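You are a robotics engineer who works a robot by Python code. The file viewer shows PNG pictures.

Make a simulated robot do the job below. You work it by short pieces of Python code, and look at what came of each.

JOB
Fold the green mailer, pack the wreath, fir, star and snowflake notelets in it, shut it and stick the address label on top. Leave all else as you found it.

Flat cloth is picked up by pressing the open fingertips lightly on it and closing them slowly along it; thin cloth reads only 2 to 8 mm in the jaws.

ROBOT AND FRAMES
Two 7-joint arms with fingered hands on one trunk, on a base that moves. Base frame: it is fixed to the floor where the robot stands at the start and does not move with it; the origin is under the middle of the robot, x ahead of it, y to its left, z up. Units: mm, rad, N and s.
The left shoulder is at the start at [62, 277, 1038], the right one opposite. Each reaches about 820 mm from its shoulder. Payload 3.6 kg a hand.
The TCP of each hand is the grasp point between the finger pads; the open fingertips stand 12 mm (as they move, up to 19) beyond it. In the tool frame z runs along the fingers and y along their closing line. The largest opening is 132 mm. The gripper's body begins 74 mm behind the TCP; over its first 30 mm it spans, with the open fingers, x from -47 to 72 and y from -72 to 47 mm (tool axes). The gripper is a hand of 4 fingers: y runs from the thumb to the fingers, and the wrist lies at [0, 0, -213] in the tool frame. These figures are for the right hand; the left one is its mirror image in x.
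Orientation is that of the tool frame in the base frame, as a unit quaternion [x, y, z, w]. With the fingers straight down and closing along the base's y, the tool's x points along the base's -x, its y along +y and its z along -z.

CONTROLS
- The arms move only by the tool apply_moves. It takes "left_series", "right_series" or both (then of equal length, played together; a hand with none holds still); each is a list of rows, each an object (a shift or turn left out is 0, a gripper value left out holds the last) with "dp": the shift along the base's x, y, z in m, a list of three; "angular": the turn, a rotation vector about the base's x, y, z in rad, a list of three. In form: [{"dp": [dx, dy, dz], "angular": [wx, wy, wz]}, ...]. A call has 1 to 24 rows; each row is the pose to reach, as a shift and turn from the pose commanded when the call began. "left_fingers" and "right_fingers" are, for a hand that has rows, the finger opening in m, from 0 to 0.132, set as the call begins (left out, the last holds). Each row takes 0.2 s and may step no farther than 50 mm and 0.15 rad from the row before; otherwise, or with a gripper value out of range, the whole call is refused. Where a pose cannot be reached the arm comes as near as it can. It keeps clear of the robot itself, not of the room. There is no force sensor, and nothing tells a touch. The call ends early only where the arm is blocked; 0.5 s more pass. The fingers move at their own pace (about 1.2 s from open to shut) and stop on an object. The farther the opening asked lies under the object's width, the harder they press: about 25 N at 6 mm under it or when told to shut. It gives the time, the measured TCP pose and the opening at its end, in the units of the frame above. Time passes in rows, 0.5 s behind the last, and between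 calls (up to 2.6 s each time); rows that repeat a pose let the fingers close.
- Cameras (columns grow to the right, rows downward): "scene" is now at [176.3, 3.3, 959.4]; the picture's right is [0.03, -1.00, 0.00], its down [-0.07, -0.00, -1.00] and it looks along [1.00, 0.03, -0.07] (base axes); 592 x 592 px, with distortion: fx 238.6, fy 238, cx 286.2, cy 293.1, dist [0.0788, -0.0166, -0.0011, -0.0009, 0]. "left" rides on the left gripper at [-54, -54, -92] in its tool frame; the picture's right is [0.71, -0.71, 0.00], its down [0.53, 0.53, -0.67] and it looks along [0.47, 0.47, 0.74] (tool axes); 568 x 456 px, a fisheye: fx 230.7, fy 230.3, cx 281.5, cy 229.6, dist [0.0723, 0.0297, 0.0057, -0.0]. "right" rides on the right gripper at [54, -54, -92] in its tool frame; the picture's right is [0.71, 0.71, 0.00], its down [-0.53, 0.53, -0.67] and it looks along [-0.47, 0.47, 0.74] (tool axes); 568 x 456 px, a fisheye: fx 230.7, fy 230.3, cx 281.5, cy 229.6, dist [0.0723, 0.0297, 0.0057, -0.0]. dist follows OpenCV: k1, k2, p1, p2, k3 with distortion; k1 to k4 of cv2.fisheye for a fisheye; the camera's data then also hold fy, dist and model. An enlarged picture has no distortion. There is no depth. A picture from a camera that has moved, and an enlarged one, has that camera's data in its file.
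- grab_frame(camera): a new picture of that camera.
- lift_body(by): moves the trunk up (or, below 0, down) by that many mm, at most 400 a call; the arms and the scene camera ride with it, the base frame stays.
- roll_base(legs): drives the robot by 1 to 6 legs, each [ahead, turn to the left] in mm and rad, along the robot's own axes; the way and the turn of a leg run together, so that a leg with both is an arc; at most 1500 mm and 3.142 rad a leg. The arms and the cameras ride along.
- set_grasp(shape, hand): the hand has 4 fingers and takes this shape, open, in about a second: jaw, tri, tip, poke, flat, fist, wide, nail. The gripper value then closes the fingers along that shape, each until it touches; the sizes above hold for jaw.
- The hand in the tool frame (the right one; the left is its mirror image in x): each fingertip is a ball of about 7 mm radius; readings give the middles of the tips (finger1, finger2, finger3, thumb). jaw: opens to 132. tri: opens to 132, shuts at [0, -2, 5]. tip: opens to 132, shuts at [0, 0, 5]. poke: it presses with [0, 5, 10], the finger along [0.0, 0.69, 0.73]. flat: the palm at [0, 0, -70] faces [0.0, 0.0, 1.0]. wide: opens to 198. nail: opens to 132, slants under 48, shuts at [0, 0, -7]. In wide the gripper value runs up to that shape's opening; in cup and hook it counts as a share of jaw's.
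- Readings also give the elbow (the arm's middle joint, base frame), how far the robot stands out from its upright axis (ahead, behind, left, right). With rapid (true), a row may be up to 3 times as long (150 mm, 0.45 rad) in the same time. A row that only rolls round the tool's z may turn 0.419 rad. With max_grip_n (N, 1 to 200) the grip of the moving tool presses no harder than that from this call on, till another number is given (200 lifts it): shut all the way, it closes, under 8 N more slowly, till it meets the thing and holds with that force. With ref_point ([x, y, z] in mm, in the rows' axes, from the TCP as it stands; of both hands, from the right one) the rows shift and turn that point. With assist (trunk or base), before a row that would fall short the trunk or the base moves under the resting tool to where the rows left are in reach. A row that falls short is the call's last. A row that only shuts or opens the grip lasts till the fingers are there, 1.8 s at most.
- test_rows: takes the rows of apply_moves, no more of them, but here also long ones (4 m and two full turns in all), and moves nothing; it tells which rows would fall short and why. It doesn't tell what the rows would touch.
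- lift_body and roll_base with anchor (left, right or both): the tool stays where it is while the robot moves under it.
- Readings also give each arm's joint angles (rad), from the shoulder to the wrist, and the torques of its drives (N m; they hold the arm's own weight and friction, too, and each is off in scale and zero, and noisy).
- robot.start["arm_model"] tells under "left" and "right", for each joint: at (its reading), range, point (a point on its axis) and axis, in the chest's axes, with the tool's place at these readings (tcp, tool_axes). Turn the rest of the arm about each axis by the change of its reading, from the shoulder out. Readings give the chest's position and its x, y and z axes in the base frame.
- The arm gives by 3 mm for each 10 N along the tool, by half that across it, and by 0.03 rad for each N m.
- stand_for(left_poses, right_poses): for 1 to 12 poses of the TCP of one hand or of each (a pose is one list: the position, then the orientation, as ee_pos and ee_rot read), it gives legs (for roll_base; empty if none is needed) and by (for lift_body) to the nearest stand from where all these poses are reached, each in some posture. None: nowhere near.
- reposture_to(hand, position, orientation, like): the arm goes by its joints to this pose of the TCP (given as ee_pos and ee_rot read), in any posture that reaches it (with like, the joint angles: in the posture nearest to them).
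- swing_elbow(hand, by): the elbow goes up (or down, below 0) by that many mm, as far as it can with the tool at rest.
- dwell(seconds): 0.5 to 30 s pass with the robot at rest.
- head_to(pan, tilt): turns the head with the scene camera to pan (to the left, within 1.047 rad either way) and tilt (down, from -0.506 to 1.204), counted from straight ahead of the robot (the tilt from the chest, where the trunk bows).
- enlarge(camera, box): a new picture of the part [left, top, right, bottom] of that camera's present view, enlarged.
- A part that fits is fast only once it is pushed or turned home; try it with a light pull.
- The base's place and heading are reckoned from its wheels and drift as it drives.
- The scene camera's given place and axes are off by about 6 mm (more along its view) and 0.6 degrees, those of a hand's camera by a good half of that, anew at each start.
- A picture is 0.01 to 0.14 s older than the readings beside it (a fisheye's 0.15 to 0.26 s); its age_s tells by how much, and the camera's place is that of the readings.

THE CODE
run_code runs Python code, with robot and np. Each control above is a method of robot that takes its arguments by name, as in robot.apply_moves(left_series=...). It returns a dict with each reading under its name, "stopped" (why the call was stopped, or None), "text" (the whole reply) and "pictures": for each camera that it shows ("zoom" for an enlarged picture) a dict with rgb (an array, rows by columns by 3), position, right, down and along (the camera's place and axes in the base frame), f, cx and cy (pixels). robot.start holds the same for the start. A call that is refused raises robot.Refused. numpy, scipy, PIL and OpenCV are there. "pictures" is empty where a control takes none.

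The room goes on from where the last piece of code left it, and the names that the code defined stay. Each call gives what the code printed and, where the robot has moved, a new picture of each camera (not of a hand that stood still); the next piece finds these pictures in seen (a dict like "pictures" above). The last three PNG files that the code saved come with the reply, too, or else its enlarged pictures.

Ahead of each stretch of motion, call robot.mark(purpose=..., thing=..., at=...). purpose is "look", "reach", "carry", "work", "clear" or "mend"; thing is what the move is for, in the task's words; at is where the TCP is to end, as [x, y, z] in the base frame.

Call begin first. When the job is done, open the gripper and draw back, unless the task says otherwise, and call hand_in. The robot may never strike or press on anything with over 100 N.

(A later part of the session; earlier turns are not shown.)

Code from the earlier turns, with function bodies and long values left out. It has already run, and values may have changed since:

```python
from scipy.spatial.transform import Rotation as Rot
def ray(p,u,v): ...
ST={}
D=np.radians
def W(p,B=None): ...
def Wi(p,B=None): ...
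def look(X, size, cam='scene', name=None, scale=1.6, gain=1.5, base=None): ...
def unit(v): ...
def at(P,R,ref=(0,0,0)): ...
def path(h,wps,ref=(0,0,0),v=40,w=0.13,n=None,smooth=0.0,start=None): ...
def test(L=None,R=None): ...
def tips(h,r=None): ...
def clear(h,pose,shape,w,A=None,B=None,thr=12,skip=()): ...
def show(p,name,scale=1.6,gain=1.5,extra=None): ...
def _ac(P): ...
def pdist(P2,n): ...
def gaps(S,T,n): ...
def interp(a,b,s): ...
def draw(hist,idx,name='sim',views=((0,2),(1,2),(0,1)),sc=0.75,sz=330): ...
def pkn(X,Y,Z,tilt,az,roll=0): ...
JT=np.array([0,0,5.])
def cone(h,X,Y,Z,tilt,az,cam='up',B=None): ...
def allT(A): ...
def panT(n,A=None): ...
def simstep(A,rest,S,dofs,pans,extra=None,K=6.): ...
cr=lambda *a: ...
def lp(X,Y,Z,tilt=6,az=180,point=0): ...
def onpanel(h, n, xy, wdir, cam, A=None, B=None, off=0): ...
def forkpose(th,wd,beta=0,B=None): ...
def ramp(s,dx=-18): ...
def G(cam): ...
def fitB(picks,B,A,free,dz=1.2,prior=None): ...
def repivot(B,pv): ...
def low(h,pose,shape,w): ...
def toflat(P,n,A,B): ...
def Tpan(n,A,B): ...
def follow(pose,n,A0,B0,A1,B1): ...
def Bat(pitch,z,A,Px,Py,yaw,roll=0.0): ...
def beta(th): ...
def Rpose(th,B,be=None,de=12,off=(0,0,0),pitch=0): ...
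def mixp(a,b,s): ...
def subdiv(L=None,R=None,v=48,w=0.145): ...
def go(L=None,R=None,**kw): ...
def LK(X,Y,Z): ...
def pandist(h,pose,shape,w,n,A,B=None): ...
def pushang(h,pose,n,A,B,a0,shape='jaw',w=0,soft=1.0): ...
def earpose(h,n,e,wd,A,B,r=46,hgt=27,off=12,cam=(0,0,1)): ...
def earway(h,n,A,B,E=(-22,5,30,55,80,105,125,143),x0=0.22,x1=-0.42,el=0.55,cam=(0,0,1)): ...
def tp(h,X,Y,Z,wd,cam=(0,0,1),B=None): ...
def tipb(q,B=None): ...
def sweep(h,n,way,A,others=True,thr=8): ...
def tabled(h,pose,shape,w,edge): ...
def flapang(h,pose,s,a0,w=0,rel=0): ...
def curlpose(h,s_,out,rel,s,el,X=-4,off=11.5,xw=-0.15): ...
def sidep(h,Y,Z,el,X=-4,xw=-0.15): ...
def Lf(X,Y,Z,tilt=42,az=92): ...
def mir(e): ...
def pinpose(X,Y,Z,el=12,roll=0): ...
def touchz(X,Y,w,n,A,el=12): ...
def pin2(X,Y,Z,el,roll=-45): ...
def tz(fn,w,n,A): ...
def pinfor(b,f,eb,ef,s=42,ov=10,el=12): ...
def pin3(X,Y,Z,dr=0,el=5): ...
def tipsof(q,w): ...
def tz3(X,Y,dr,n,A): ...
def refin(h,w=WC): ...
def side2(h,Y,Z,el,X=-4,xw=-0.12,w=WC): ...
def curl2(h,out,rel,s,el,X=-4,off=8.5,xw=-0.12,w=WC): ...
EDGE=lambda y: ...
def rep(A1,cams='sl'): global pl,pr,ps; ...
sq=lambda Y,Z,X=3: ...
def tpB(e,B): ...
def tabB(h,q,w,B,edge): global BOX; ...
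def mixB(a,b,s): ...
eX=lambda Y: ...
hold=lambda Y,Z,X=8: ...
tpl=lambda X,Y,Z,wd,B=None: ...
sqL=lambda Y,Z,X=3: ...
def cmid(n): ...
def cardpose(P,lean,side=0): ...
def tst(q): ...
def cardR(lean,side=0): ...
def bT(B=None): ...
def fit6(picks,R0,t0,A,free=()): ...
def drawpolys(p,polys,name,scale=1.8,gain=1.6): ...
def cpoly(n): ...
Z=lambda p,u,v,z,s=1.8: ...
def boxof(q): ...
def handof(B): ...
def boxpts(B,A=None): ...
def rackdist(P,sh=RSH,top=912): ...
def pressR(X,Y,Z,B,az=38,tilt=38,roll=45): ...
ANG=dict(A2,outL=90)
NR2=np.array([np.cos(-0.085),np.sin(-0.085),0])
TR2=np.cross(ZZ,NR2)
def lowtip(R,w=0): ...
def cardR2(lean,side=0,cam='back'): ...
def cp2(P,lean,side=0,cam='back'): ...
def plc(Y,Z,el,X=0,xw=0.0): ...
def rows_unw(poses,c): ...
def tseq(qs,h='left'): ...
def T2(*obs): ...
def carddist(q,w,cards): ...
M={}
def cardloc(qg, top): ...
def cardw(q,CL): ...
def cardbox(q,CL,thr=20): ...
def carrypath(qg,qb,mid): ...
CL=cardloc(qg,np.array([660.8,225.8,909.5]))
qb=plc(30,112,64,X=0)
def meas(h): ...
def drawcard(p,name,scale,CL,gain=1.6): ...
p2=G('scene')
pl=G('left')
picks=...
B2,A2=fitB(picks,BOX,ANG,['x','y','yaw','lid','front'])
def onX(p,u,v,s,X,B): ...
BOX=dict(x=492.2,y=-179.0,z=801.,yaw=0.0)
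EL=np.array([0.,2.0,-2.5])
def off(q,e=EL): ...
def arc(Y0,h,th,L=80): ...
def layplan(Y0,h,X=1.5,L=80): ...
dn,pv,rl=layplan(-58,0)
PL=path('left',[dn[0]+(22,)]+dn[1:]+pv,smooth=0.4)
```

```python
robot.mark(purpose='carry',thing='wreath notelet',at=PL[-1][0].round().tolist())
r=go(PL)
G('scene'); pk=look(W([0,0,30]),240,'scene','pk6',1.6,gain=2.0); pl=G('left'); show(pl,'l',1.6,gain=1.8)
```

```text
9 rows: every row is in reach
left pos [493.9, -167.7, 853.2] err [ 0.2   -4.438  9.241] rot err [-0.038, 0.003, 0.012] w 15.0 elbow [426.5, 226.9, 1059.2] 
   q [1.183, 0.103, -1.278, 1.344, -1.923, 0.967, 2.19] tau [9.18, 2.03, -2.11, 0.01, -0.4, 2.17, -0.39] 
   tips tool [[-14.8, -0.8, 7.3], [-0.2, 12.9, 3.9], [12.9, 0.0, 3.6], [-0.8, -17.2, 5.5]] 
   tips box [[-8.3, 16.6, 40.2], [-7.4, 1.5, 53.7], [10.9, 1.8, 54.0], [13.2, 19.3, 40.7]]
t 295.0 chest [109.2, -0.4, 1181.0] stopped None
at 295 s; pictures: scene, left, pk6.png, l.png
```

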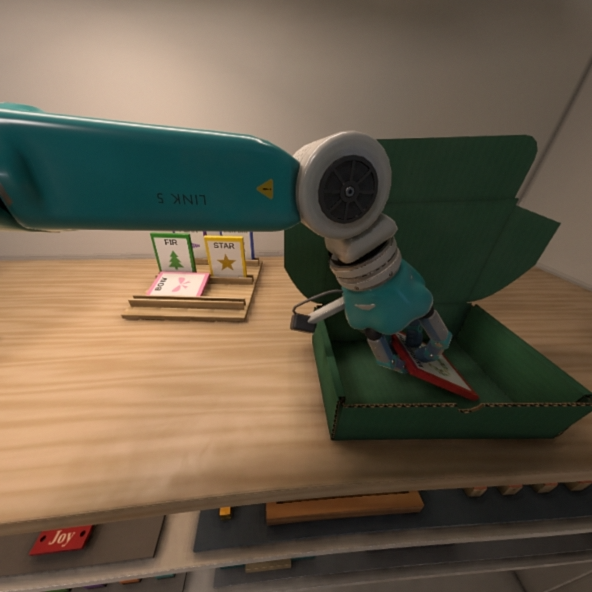

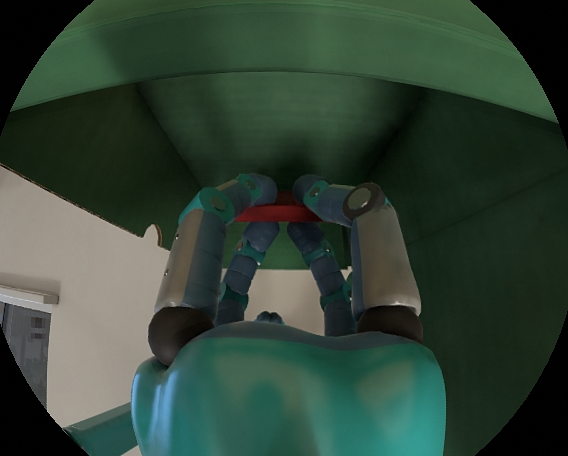

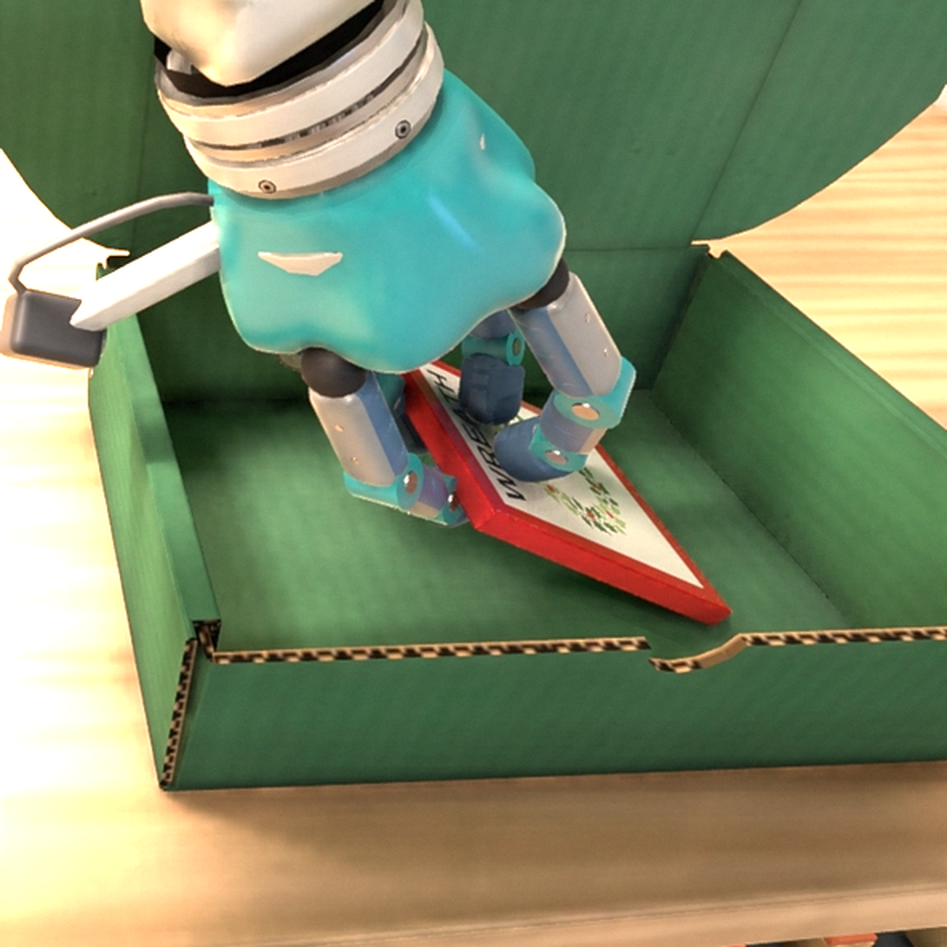

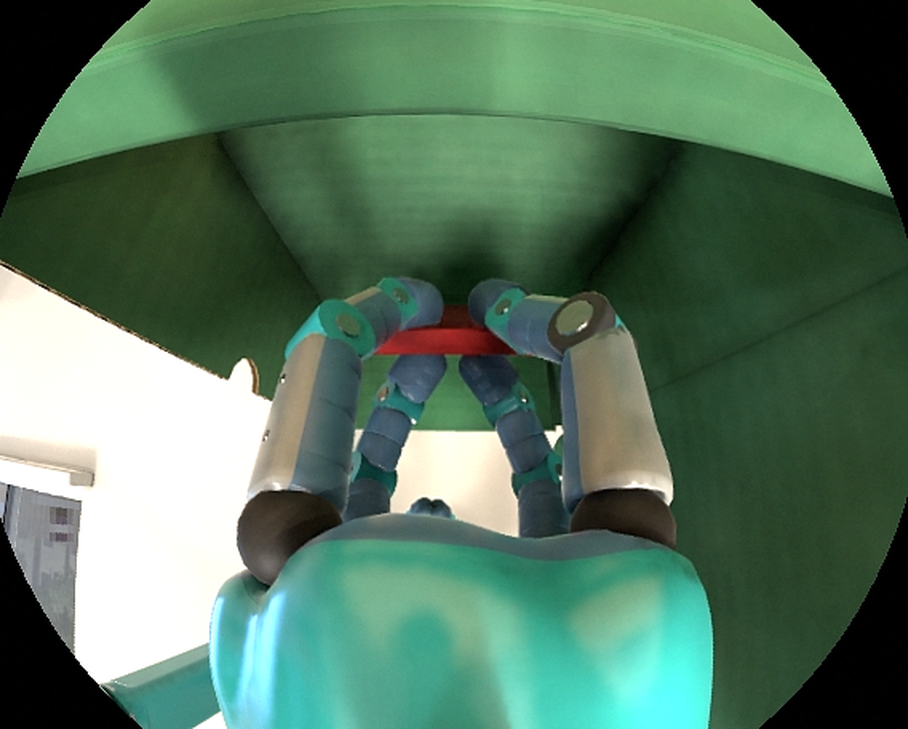

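```python
robot.mark(purpose='carry',thing='wreath notelet',at=rl[-1][0].round().tolist())
r=go([ST['cmd_left'][:2]]*2,lf=42,max_grip_n=200,quiet=True); print(r['left_width'],r['left_fingertips'])
if r['left_width']>30:
    r=go(path('left',rl,smooth=0.3))
G('scene'); pk=look(W([0,0,30]),240,'scene','pk6',1.6,gain=2.0); pl=G('left'); show(pl,'l',1.6,gain=1.8)
```

```text
2 rows: every row is in reach
42.7 [[-28.1, -0.3, 4.7], [-0.2, 28.6, 5.5], [28.3, -0.4, 4.9], [-0.7, -27.6, 5.0]]
4 rows: every row is in reach
left pos [494.1, -143.2, 830.1] err [ 0.4   -0.234  2.032] rot err [0.001, 0.003, 0.0] w 42.6 elbow [428.3, 223.2, 1065.0] 
   q [1.206, 0.096, -1.326, 1.316, -1.916, 1.056, 2.199] tau [13.5, 0.68, 3.18, 1.17, 0.02, -0.36, -0.05] 
   tips tool [[-28.1, -0.3, 4.7], [-0.2, 28.6, 5.5], [28.3, -0.4, 4.9], [-0.7, -27.6, 5.0]] 
   tips box [[-17.8, 52.2, 16.7], [-18.5, 15.2, 32.3], [22.2, 15.8, 32.6], [20.9, 52.1, 16.4]]
t 297.3 chest [109.7, -0.5, 1180.9] stopped None
at 297 s; pictures: scene, left, pk6.png, l.png
```

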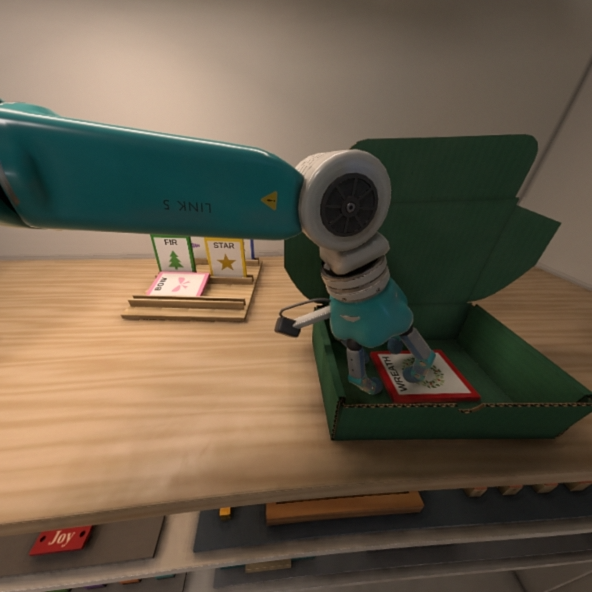

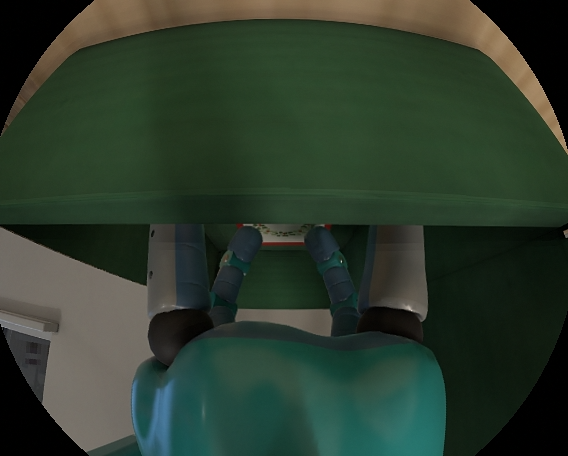

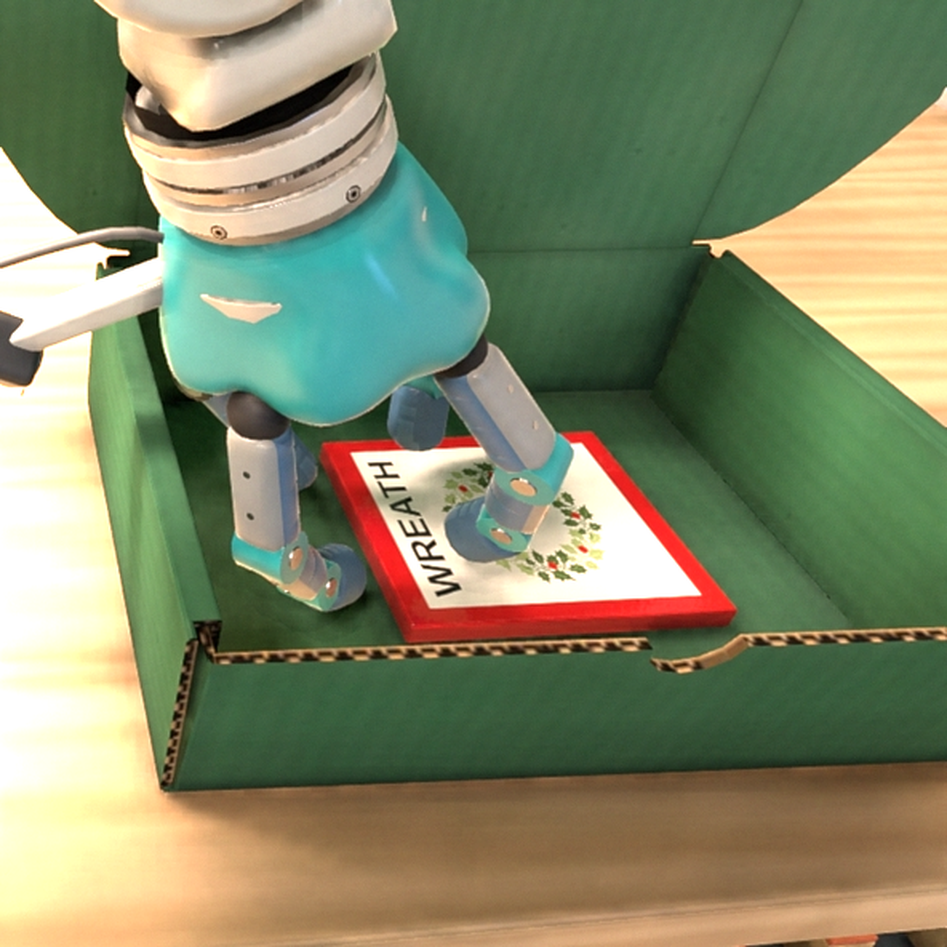

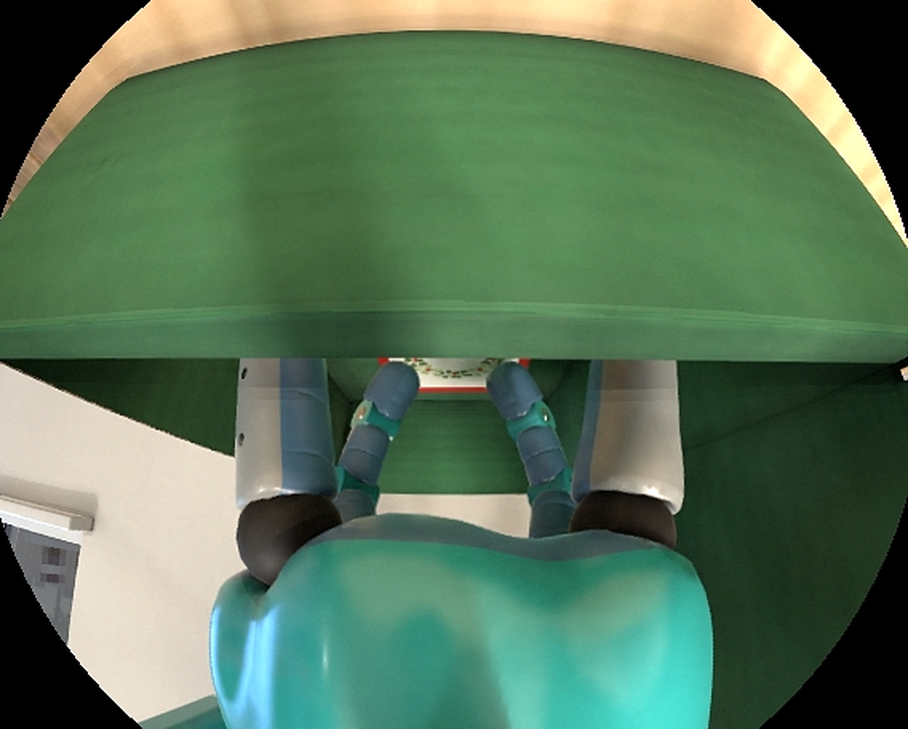

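```python
print([Wi(Z(pk,u,v,811.3,1.6)).round(1) for u,v in ((322,443),(592,432),(736,611),(406,629))])
def backpath(qa,mid):
    q0=ST['cmd_left'][:2]
    w=[(q0[0]+np.array([0,2,30.]),q0[1],20),at(W([0,48,100]),q0[1],JT)]
    for Pm,s in mid: w.append(at(Pm,mixp(q0,qa,s)[1],JT))
    return path('left',w+[qa+(30,)],v=44,w=0.145,smooth=0.6)
Pf=np.array([759.2,195.8,907.8]); CP={'fir':Pf,'star':np.array([746.1,89.7,907.6]),'fern':cmid('fern')+[3,3,-1.5],'snowflake':cmid('snowflake')+[3,3,-1.5]}
qa=cp2(Pf+[0,0,22],14)
PL=backpath(qa,[([497,-30,935],0.15),([560,110,950],0.6),([680,180,952],0.95)])
for q in PL: print((q[0]+q[1]@JT).round(),carddist(q,44,CP),clear('left',q,'jaw',44,thr=15))
robot.mark(purpose='reach',thing='fir notelet',at=qa[0].round().tolist())
r=go(PL,lf=46)
pl=G('left'); drawpolys(pl,[[CP[n]+a*37.5*TR2+b*4.5*NR2 for a,b in ((1,1),(1,-1),(-1,-1),(-1,1))] for n in CP],'l',1.6,1.3)
G('scene'); pk=look([740,150,880],160,'scene','rk4',1.8,gain=1.3)
```

```text
[array([37.3, 37.2, 10.3]), array([ 38.7, -62. ,  10.3]), array([-34.2, -62.4,  10.3]), array([-36. ,  38. ,  10.3])]
[ 494. -143.  844.] {} {'efL:f1': 14.5, 'ebL:th': 14.4, 'spL:f1': 10.8, 'spL:th': 10.8, 'inL:f1': 10.8, 'inL:th': 10.8}
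[ 493. -136.  873.] {} {}
[ 493. -115.  902.] {} {}
[495. -78. 919.] {} {}
[498. -40. 931.] {} {}
[506. -10. 937.] {} {}
[517.  16. 940.] {} {}
[529.  41. 943.] {} {}
[540.  66. 945.] {} {}
[552.  90. 948.] {} {}
[568. 112. 950.] {} {}
[594. 130. 951.] {} {}
[621. 146. 951.] {} {}
[649. 162. 951.] {} {}
[676. 176. 950.] {} {}
[704. 185. 945.] {} {}
[732. 190. 938.] {} {}
[759. 196. 930.] {'fir': 15.8} {}
18 rows: every row is in reach
left pos [757.6, 196.3, 937.2] err [-0.395  0.397  2.549] rot err [-0.0, 0.001, 0.006] w 46.2 elbow [456.2, 340.9, 1172.4] 
   q [1.422, 0.567, -1.295, 0.911, -1.723, 1.267, -0.225] tau [17.85, 4.97, 2.35, -0.24, -0.22, -0.35, 0.05] 
   tips tool [[-30.0, -0.3, 4.9], [-0.6, 30.1, 5.1], [31.3, 0.2, 4.7], [0.5, -29.7, 4.7]] 
   tips box [[289.0, 394.5, 136.6], [248.2, 398.4, 126.2], [243.2, 355.0, 126.3], [284.8, 352.3, 136.6]]
t 301.3 chest [109.8, -0.6, 1180.9] stopped None
at 301 s; pictures: scene, left, l.png, rk4.png
```

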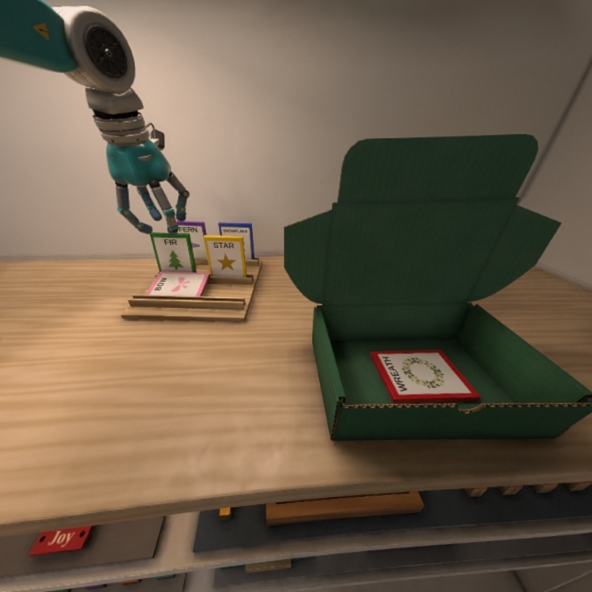

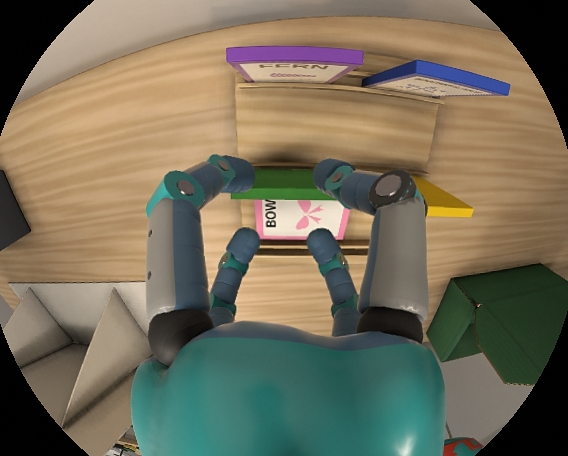

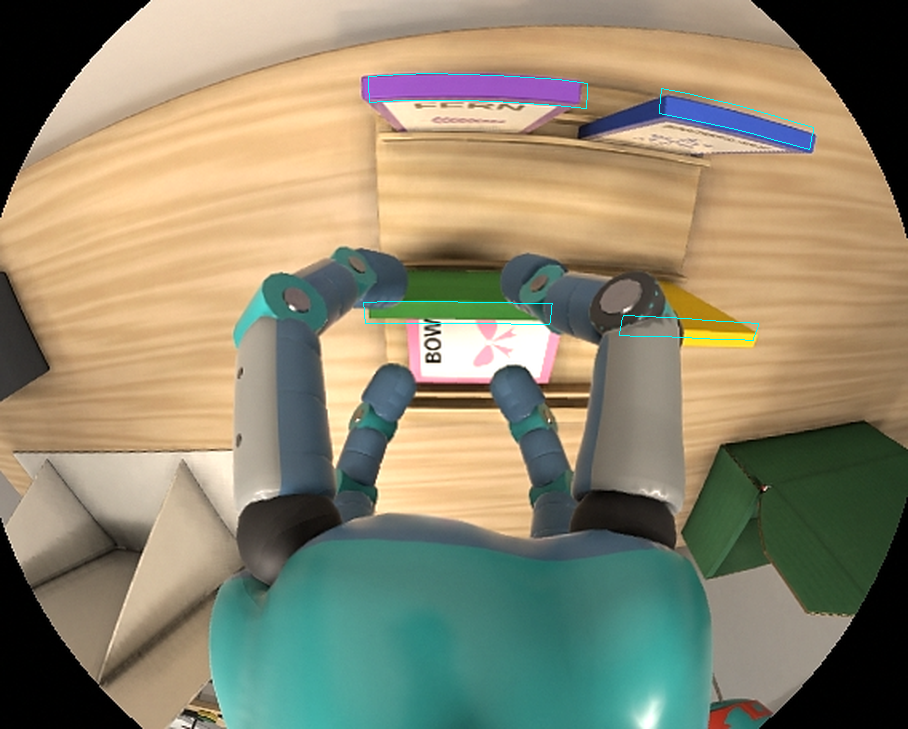

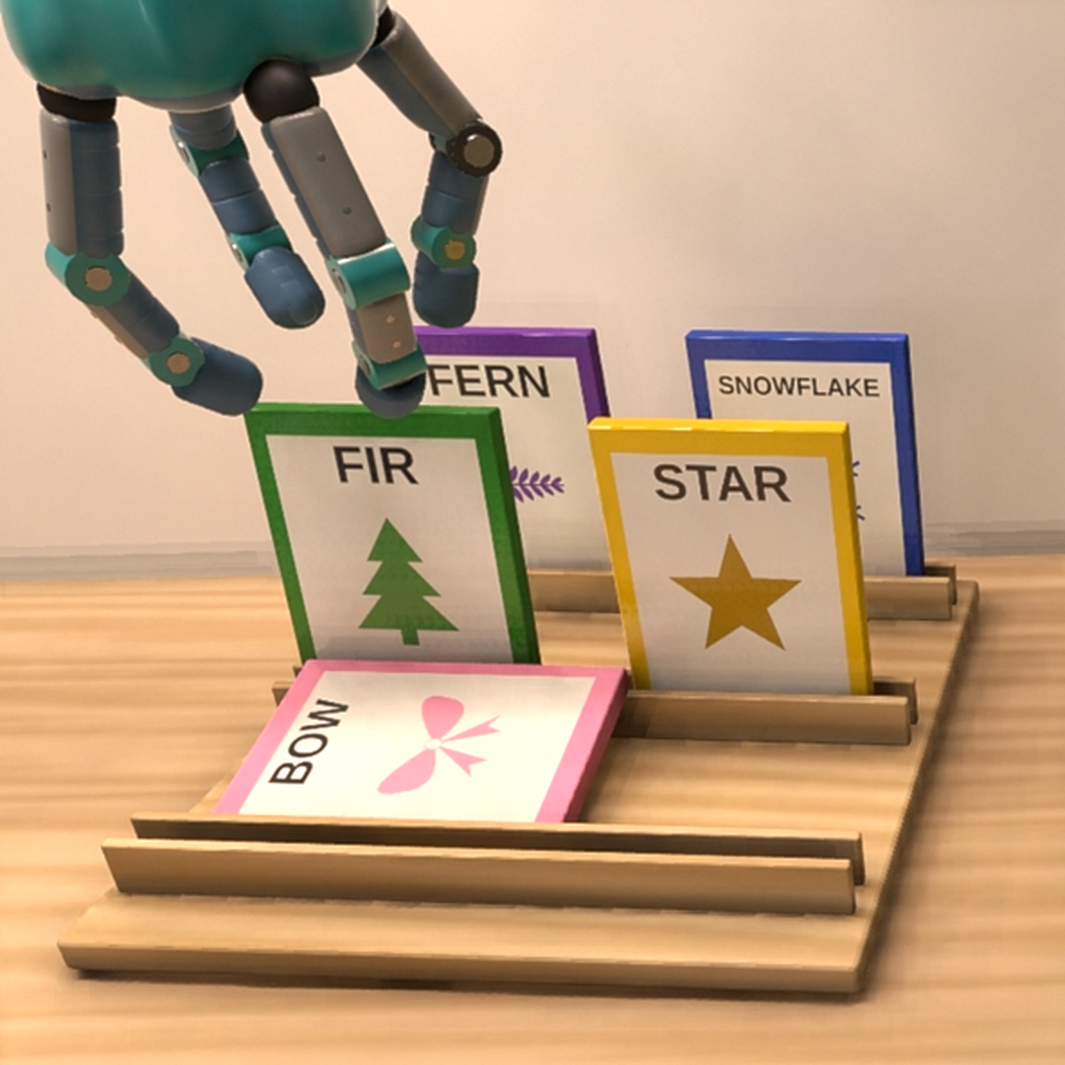

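```python
for n,a,b in [('snL',(664,114),(685,339)),('snR',(812,152),(907,342)),('stR',(755,346),(848,431))]:
    M[n],e=T2((pl,*a,1.6),(pk,*b,1.8)); print(n,M[n].round(1),e)
qg=cp2([759.2,195.5,891.5],14)
robot.mark(purpose='reach',thing='fir notelet',at=qg[0].round().tolist())
r=go(path('left',[cp2([760,195.5,910],14)+(14,),qg+(10,)],smooth=0.3),quiet=True)
r=go([qg],lf=0,max_grip_n=6)
print(tips('left').round(1))
pl=G('left'); show(pl,'l',1.6,gain=1.3)
```

```text
snL [832.8 116.1 908.9] [0.2, 0.2]
snR [825.8  42.1 909.2] [0.1, 0.1]
stR [736.3  52.1 909.6] [0.2, 0.2]
4 rows: every row is in reach
1 rows: every row is in reach
left pos [757.4, 194.9, 897.2] err [-0.595 -0.703  0.849] rot err [-0.002, 0.001, 0.007] w 13.5 elbow [454.6, 332.9, 1150.9] 
   q [1.372, 0.522, -1.314, 0.853, -1.744, 1.204, -0.241] tau [18.42, 4.36, 2.72, -1.13, -0.36, -0.74, -0.02] 
   tips tool [[-11.9, -0.1, 4.9], [0.0, 15.6, 5.1], [17.2, -0.1, 6.2], [0.7, -11.6, 5.2]] 
   tips box [[275.2, 381.5, 93.5], [256.6, 385.6, 88.6], [254.0, 362.5, 87.3], [273.2, 364.5, 93.0]]
t 304.3 chest [109.5, -0.6, 1180.9] stopped None
[[767.4 202.5 894.5]
 [748.8 206.6 889.6]
 [746.2 183.5 888.3]
 [765.4 185.5 894. ]]
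at 304 s; pictures: scene, left, l.png
```

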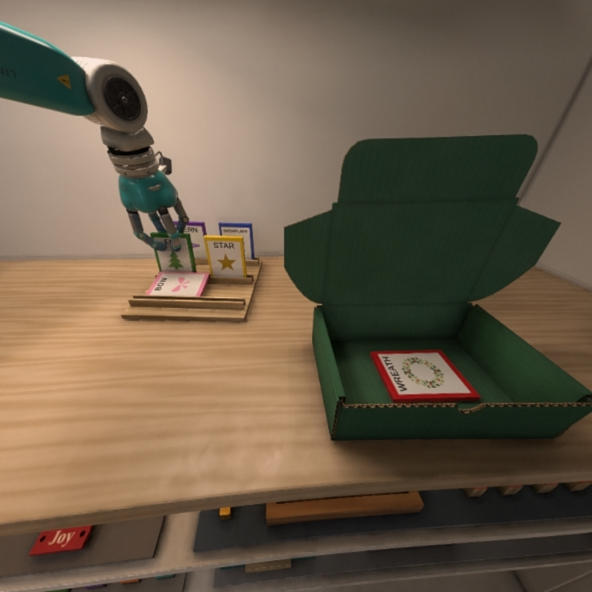

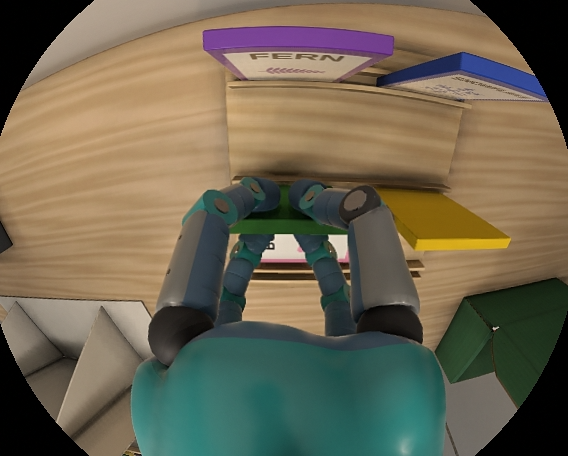

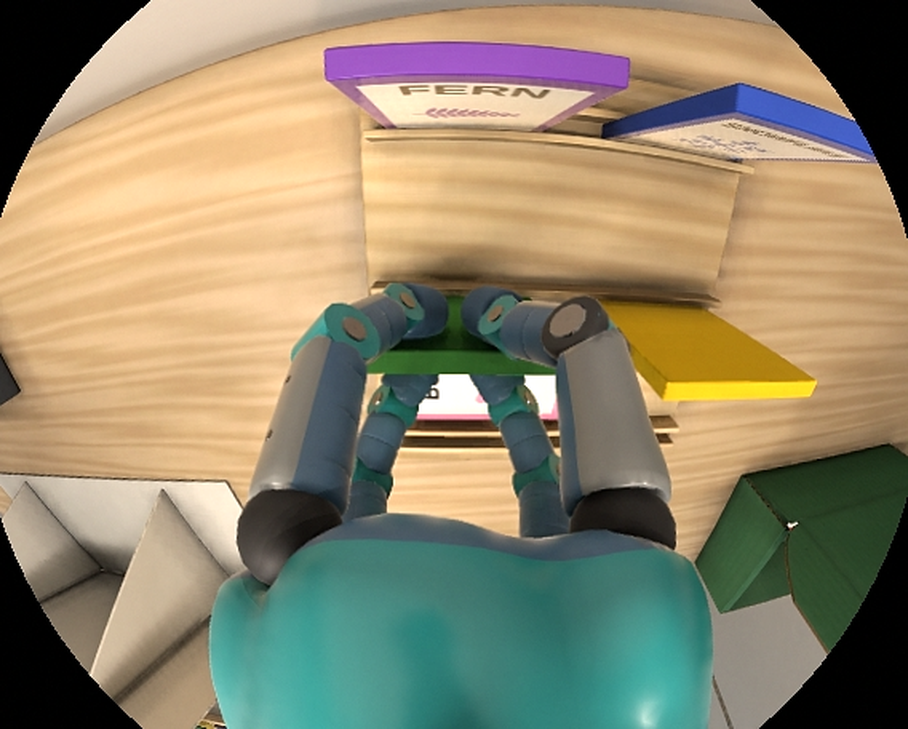

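```python
def carrypath(qg,qb,mid,up=52):
    w=[(qg[0]+np.array([1,0,20.]),qg[1],10),(qg[0]+np.array([-4,0,up]),qg[1],24)]
    for Pm,s in mid: w.append(at(Pm,mixp(qg,qb,s)[1],JT))
    return path('left',w+[qb+(28,)],v=44,w=0.14,smooth=0.6)
def alignedCL(L=81): # card lined up with the fingers
    c=unit([-1,-1,0]); s=np.cross([0,0,1.],c); return np.array([a*37.5*s+b*4.5*c+[0,0,5+L-100+k*100] for k in (0,1) for a,b in ((1,1),(1,-1),(-1,-1),(-1,1))])
CL=alignedCL(83)
def cardcard(q,CL,cards):
    C=cardw(q,CL); P=np.vstack([C[i]+np.linspace(0,1,9)[:,None]*(C[j]-C[i]) for i,j in ((0,4),(1,5),(2,6),(3,7),(4,7),(5,6),(0,3),(1,2))]); out={}
    for n,T in cards.items():
        d=P-(T-[0,0,50]); l=np.c_[np.abs(d@NR2)-4.5,np.abs(d@TR2)-37.5,np.abs(d[:,2])-50]; m=np.linalg.norm(np.maximum(l,0),axis=1).min()
        if m<30: out[n]=round(float(m),1)
    return out
CP.pop('fir'); CP['snowflake']=(M['snL']+M['snR'])/2+4.5*NR2; CP['star']=np.array([744.2,89.3,909.])
qb=off(plc(*arc(-55,9+26,62,81),64,1.5))
PL=carrypath(qg,qb,[([680,190,955],0.08),([560,120,958],0.45),([497,-20,968],0.87),([493,-125,955],1.0)])
for q in PL: print((q[0]+q[1]@JT).round(),cardw(q,CL)[:,2].min().round(),cardcard(q,CL,CP),cardbox(q,CL),clear('left',q,'jaw',16,thr=20))
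robot.mark(purpose='carry',thing='fir notelet',at=qb[0].round().tolist())
r=go(PL)
p2=G('scene'); pl=G('left'); drawcard(p2,'s',1.8,CL); drawcard(pl,'l',1.6,CL)
```

```text
[760. 196. 901.] 820.0 {} {} {}
[759. 195. 914.] 832.0 {} {} {}
[753. 195. 932.] 851.0 {} {} {}
[729. 194. 946.] 864.0 {'star': 27.2} {} {}
[691. 189. 953.] 869.0 {} {} {}
[660. 178. 955.] 870.0 {} {} {}
[635. 164. 956.] 870.0 {} {} {}
[609. 149. 957.] 870.0 {} {} {}
[585. 134. 957.] 870.0 {} {} {}
[563. 117. 958.] 870.0 {} {} {}
[548.  93. 960.] 872.0 {} {} {}
[536.  67. 962.] 875.0 {} {} {}
[525.  42. 964.] 878.0 {} {} {}
[513.  16. 965.] 881.0 {} {} {}
[502. -12. 967.] 885.0 {} {} {}
[496. -47. 964.] 884.0 {} {'outL': 16.4, 'spL': 16.0, 'inL': 16.1} {}
[494. -89. 959.] 881.0 {} {} {}
[ 493. -125.  951.] 874.0 {} {} {}
[ 493. -152.  938.] 861.0 {} {} {}
[ 493. -175.  923.] 847.0 {} {} {}
[ 494. -198.  908.] 832.0 {} {} {}
21 rows: every row is in reach
left pos [493.4, -198.4, 913.8] err [-0.3   -2.646  0.875] rot err [-0.002, 0.003, 0.001] w 12.1 elbow [434.6, 178.0, 1124.8] 
   q [1.414, 0.012, -1.265, 1.241, -1.772, 1.096, 2.243] tau [13.87, 2.22, 3.4, 0.98, -0.13, -0.51, 0.05] 
   tips tool [[-11.4, 0.5, 4.6], [0.1, 14.7, 4.0], [13.9, 0.2, 5.2], [0.1, -9.6, 4.7]] 
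   tips box [[-7.2, -14.5, 105.3], [-9.1, -30.6, 113.8], [10.9, -30.6, 112.5], [8.0, -15.4, 105.6]]
t 309.0 chest [110.5, -1.3, 1179.7] stopped None
at 309 s; pictures: scene, left, s.png, l.png
```

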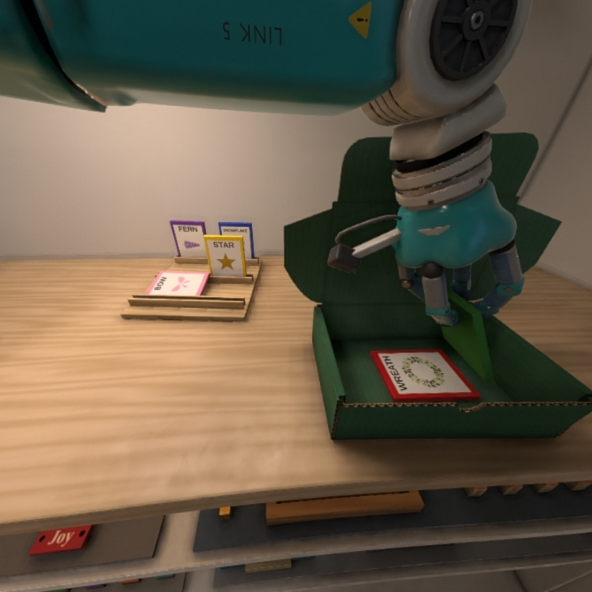

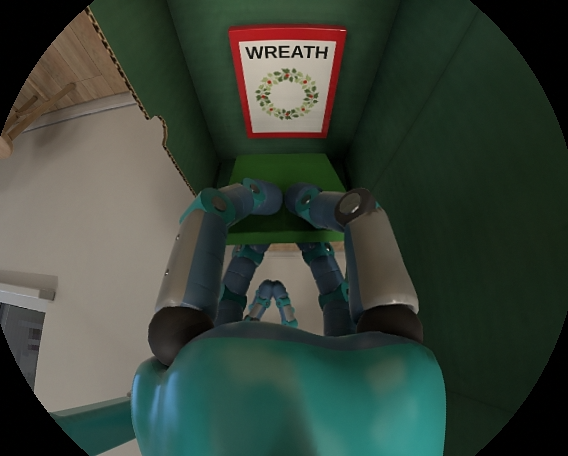

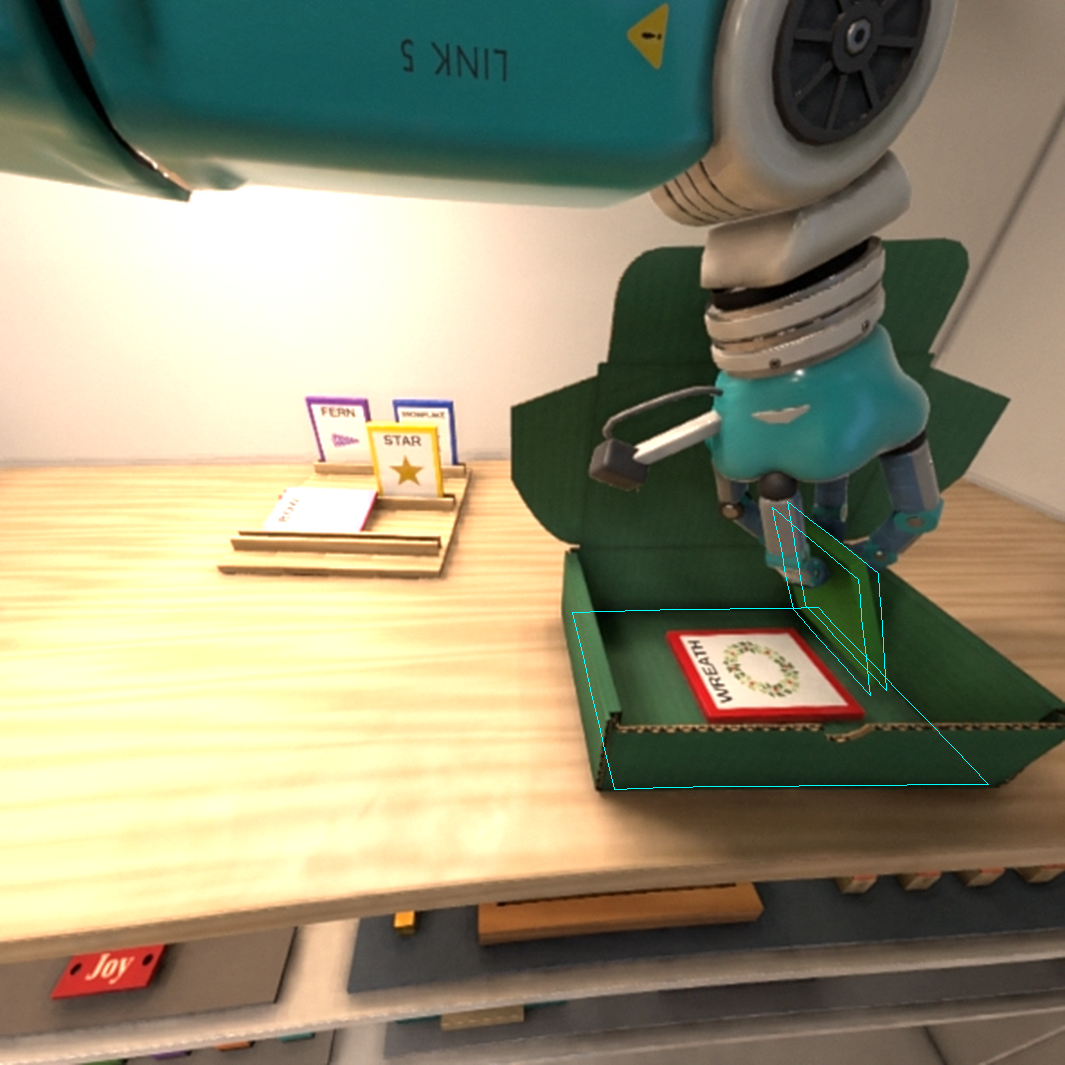

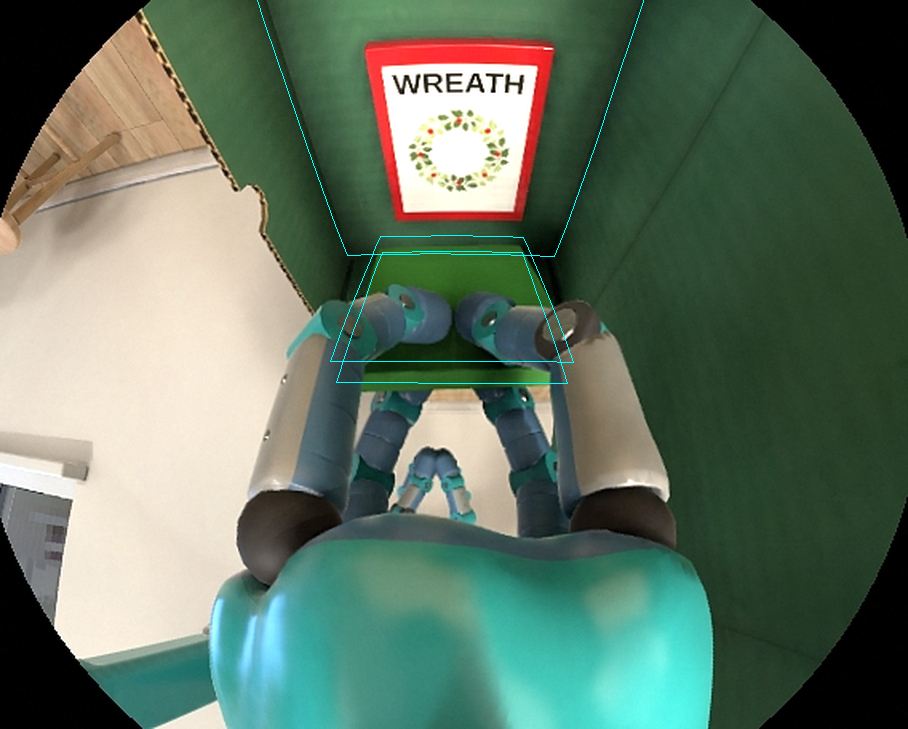

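```python
EL=np.array([0.,1.5,-1.5])
def lay(Y0,h,L,X=1.5,th0=61):
    dn=[off(plc(*arc(Y0,h+7,th0,L),64,X),EL)+(14,),off(plc(*arc(Y0,h,th0-1,L),63.5,X),EL)+(6,)]
    pv=[off(plc(*arc(Y0,h-0.3,th,L),el,X),EL)+(11,) for th,el in ((52,61),(45,58.5),(39,57))]
    rl=[off(plc(Y0+y,h+z,el,X),EL)+(10,) for y,z,el in ((64,42,59),(72,28,62),(90,26,65))]
    print([clear('left',off(q,-EL),'jaw',14,thr=12) for q in pv],[clear('left',off(q,-EL),'jaw',42,thr=12) for q in [pv[-1]]+rl])
    r=go(path('left',dn+pv,smooth=0.4),quiet=True)
    if r is None: return
    print('err',(np.array(r['left_ee_pos'])-ST['cmd_left'][0]).round(1))
    r=go([ST['cmd_left'][:2]]*2,lf=42,max_grip_n=200,quiet=True); print(r['left_width'])
    if r['left_width']>30: return go(path('left',rl,smooth=0.4))
robot.mark(purpose='carry',thing='fir notelet',at=plc(-53+90,35,65)[0].round().tolist())
r=lay(-53,9,79)
G('scene'); pk=look(W([0,0,30]),240,'scene','pk6',1.6,gain=2.0)
```

```text
[{}, {}, {}] [{}, {}, {}, {'spL:f1': 8.3, 'spL:th': 8.3, 'inL:f1': 8.3, 'inL:th': 8.3}]
6 rows: every row is in reach
err [0.1 0.2 3.5]
2 rows: every row is in reach
42.4
5 rows: every row is in reach
left pos [492.8, -138.1, 840.7] err [-0.9    0.287  1.668] rot err [-0.001, -0.002, 0.002] w 42.6 elbow [440.7, 231.8, 1078.1] 
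   q [1.257, 0.145, -1.37, 1.379, -1.871, 1.009, 2.243] tau [13.57, 1.19, 3.5, 1.03, -0.05, -0.28, 0.0] 
   tips tool [[-27.9, 0.2, 4.9], [1.2, 26.6, 4.7], [27.7, 0.0, 5.0], [0.0, -28.8, 4.5]] 
   tips box [[-19.3, 56.5, 26.9], [-17.3, 21.1, 43.7], [20.2, 21.1, 43.5], [21.0, 57.5, 27.0]]
t 313.4 chest [110.5, -1.5, 1179.7] stopped None
at 313 s; pictures: scene, left, pk6.png
```

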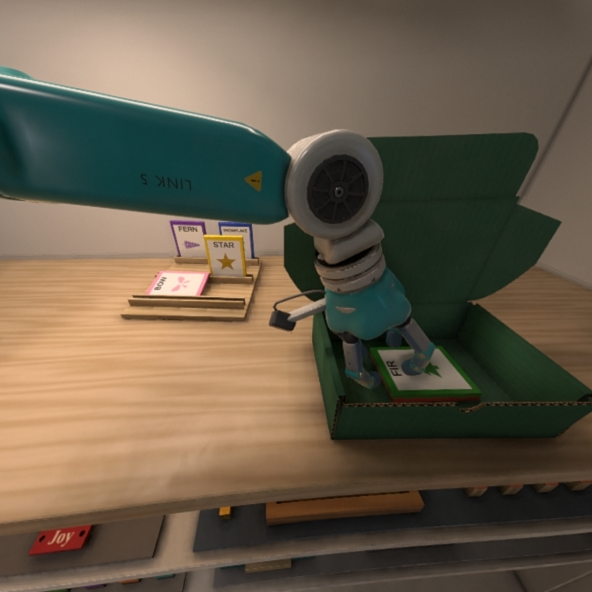

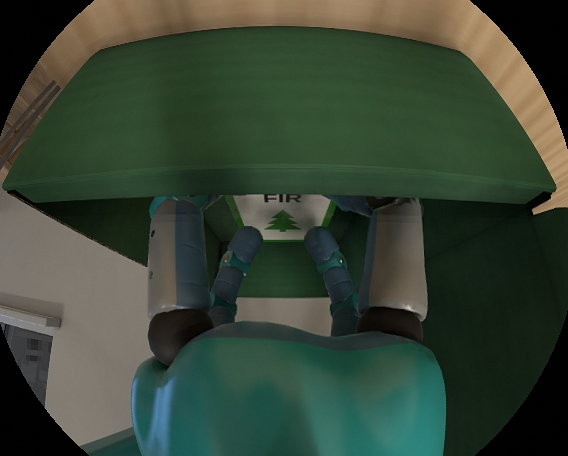

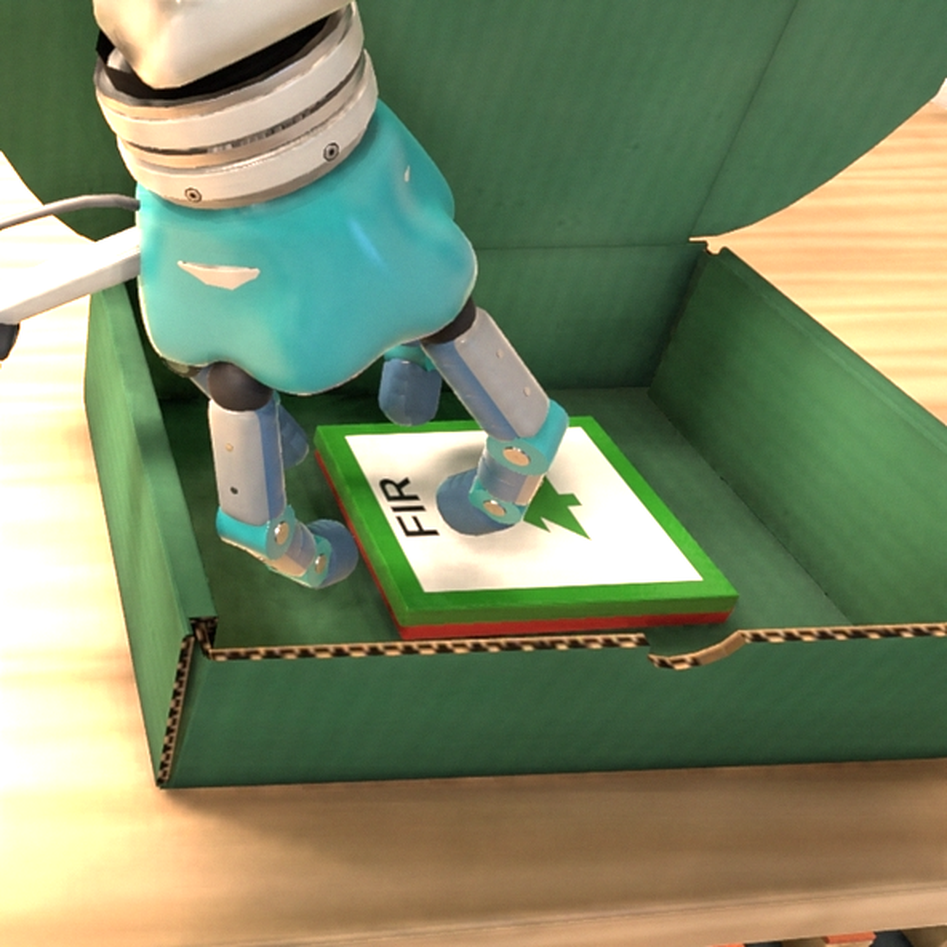

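```python
print([Wi(Z(pk,u,v,820.3,1.6)).round(1) for u,v in ((315,426),(594,416),(738,596),(408,613))])
CP['star']=np.array([743.3,89.5,909.])
qa=cp2(CP['star']+[0,0,20],15)
PL=backpath(qa,[([497,-30,935],0.15),([545,75,945],0.6),([670,92,948],0.95)])
for q in PL: print((q[0]+q[1]@JT).round(),carddist(q,44,CP),clear('left',q,'jaw',44,thr=18))
ok=all(min(list(clear('left',q,'jaw',44,thr=18).values())+[99])>6 for q in PL)
robot.mark(purpose='reach',thing='star notelet',at=qa[0].round().tolist())
if ok: r=go(PL,lf=46)
pl=G('left'); drawpolys(pl,[[CP[n]+a*37.5*TR2+b*4.5*NR2 for a,b in ((1,1),(1,-1),(-1,-1),(-1,1))] for n in CP],'l',1.6,1.3)
```

```text
[array([35.5, 40.9, 19.3]), array([ 36.4, -59.2,  19.3]), array([-36.4, -58.2,  19.3]), array([-37.9,  39.5,  19.3])]
[ 494. -139.  854.] {} {'efL:f1': 13.5, 'ebL:th': 13.0, 'outL:f1': 13.6, 'outL:th': 13.6, 'spL:f1': 8.1, 'spL:th': 8.1, 'inL:f1': 8.1, 'inL:th': 8.1}
[ 493. -132.  881.] {} {}
[ 493. -109.  906.] {} {}
[495. -71. 921.] {} {}
[498. -36. 932.] {} {}
[505. -13. 936.] {} {}
[513.   6. 938.] {} {}
[521.  24. 940.] {} {}
[530.  42. 942.] {} {}
[538.  60. 944.] {} {}
[553.  73. 945.] {} {}
[578.  79. 946.] {} {}
[605.  83. 946.] {} {}
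[633.  87. 947.] {} {}
[661.  90. 947.] {} {}
[688.  91. 943.] {} {}
[716.  90. 936.] {} {}
[743.  90. 929.] {'star': 14.0} {}
18 rows: every row is in reach
left pos [744.0, 88.4, 935.2] err [ 1.989 -1.21   1.37 ] rot err [0.003, -0.002, 0.002] w 46.0 elbow [460.8, 268.2, 1183.5] 
   q [1.51, 0.354, -1.395, 0.84, -1.707, 1.236, -0.058] tau [17.71, 4.27, 2.06, -0.48, -0.25, -0.35, 0.07] 
   tips tool [[-30.0, 0.6, 5.1], [-0.4, 28.9, 5.5], [28.4, 0.1, 5.2], [0.3, -29.7, 4.9]] 
   tips box [[274.9, 287.2, 134.8], [235.6, 289.6, 123.7], [232.1, 249.0, 123.9], [271.3, 244.5, 134.8]]
t 317.5 chest [109.5, -0.1, 1184.0] stopped None
at 317 s; pictures: scene, left, l.png
```

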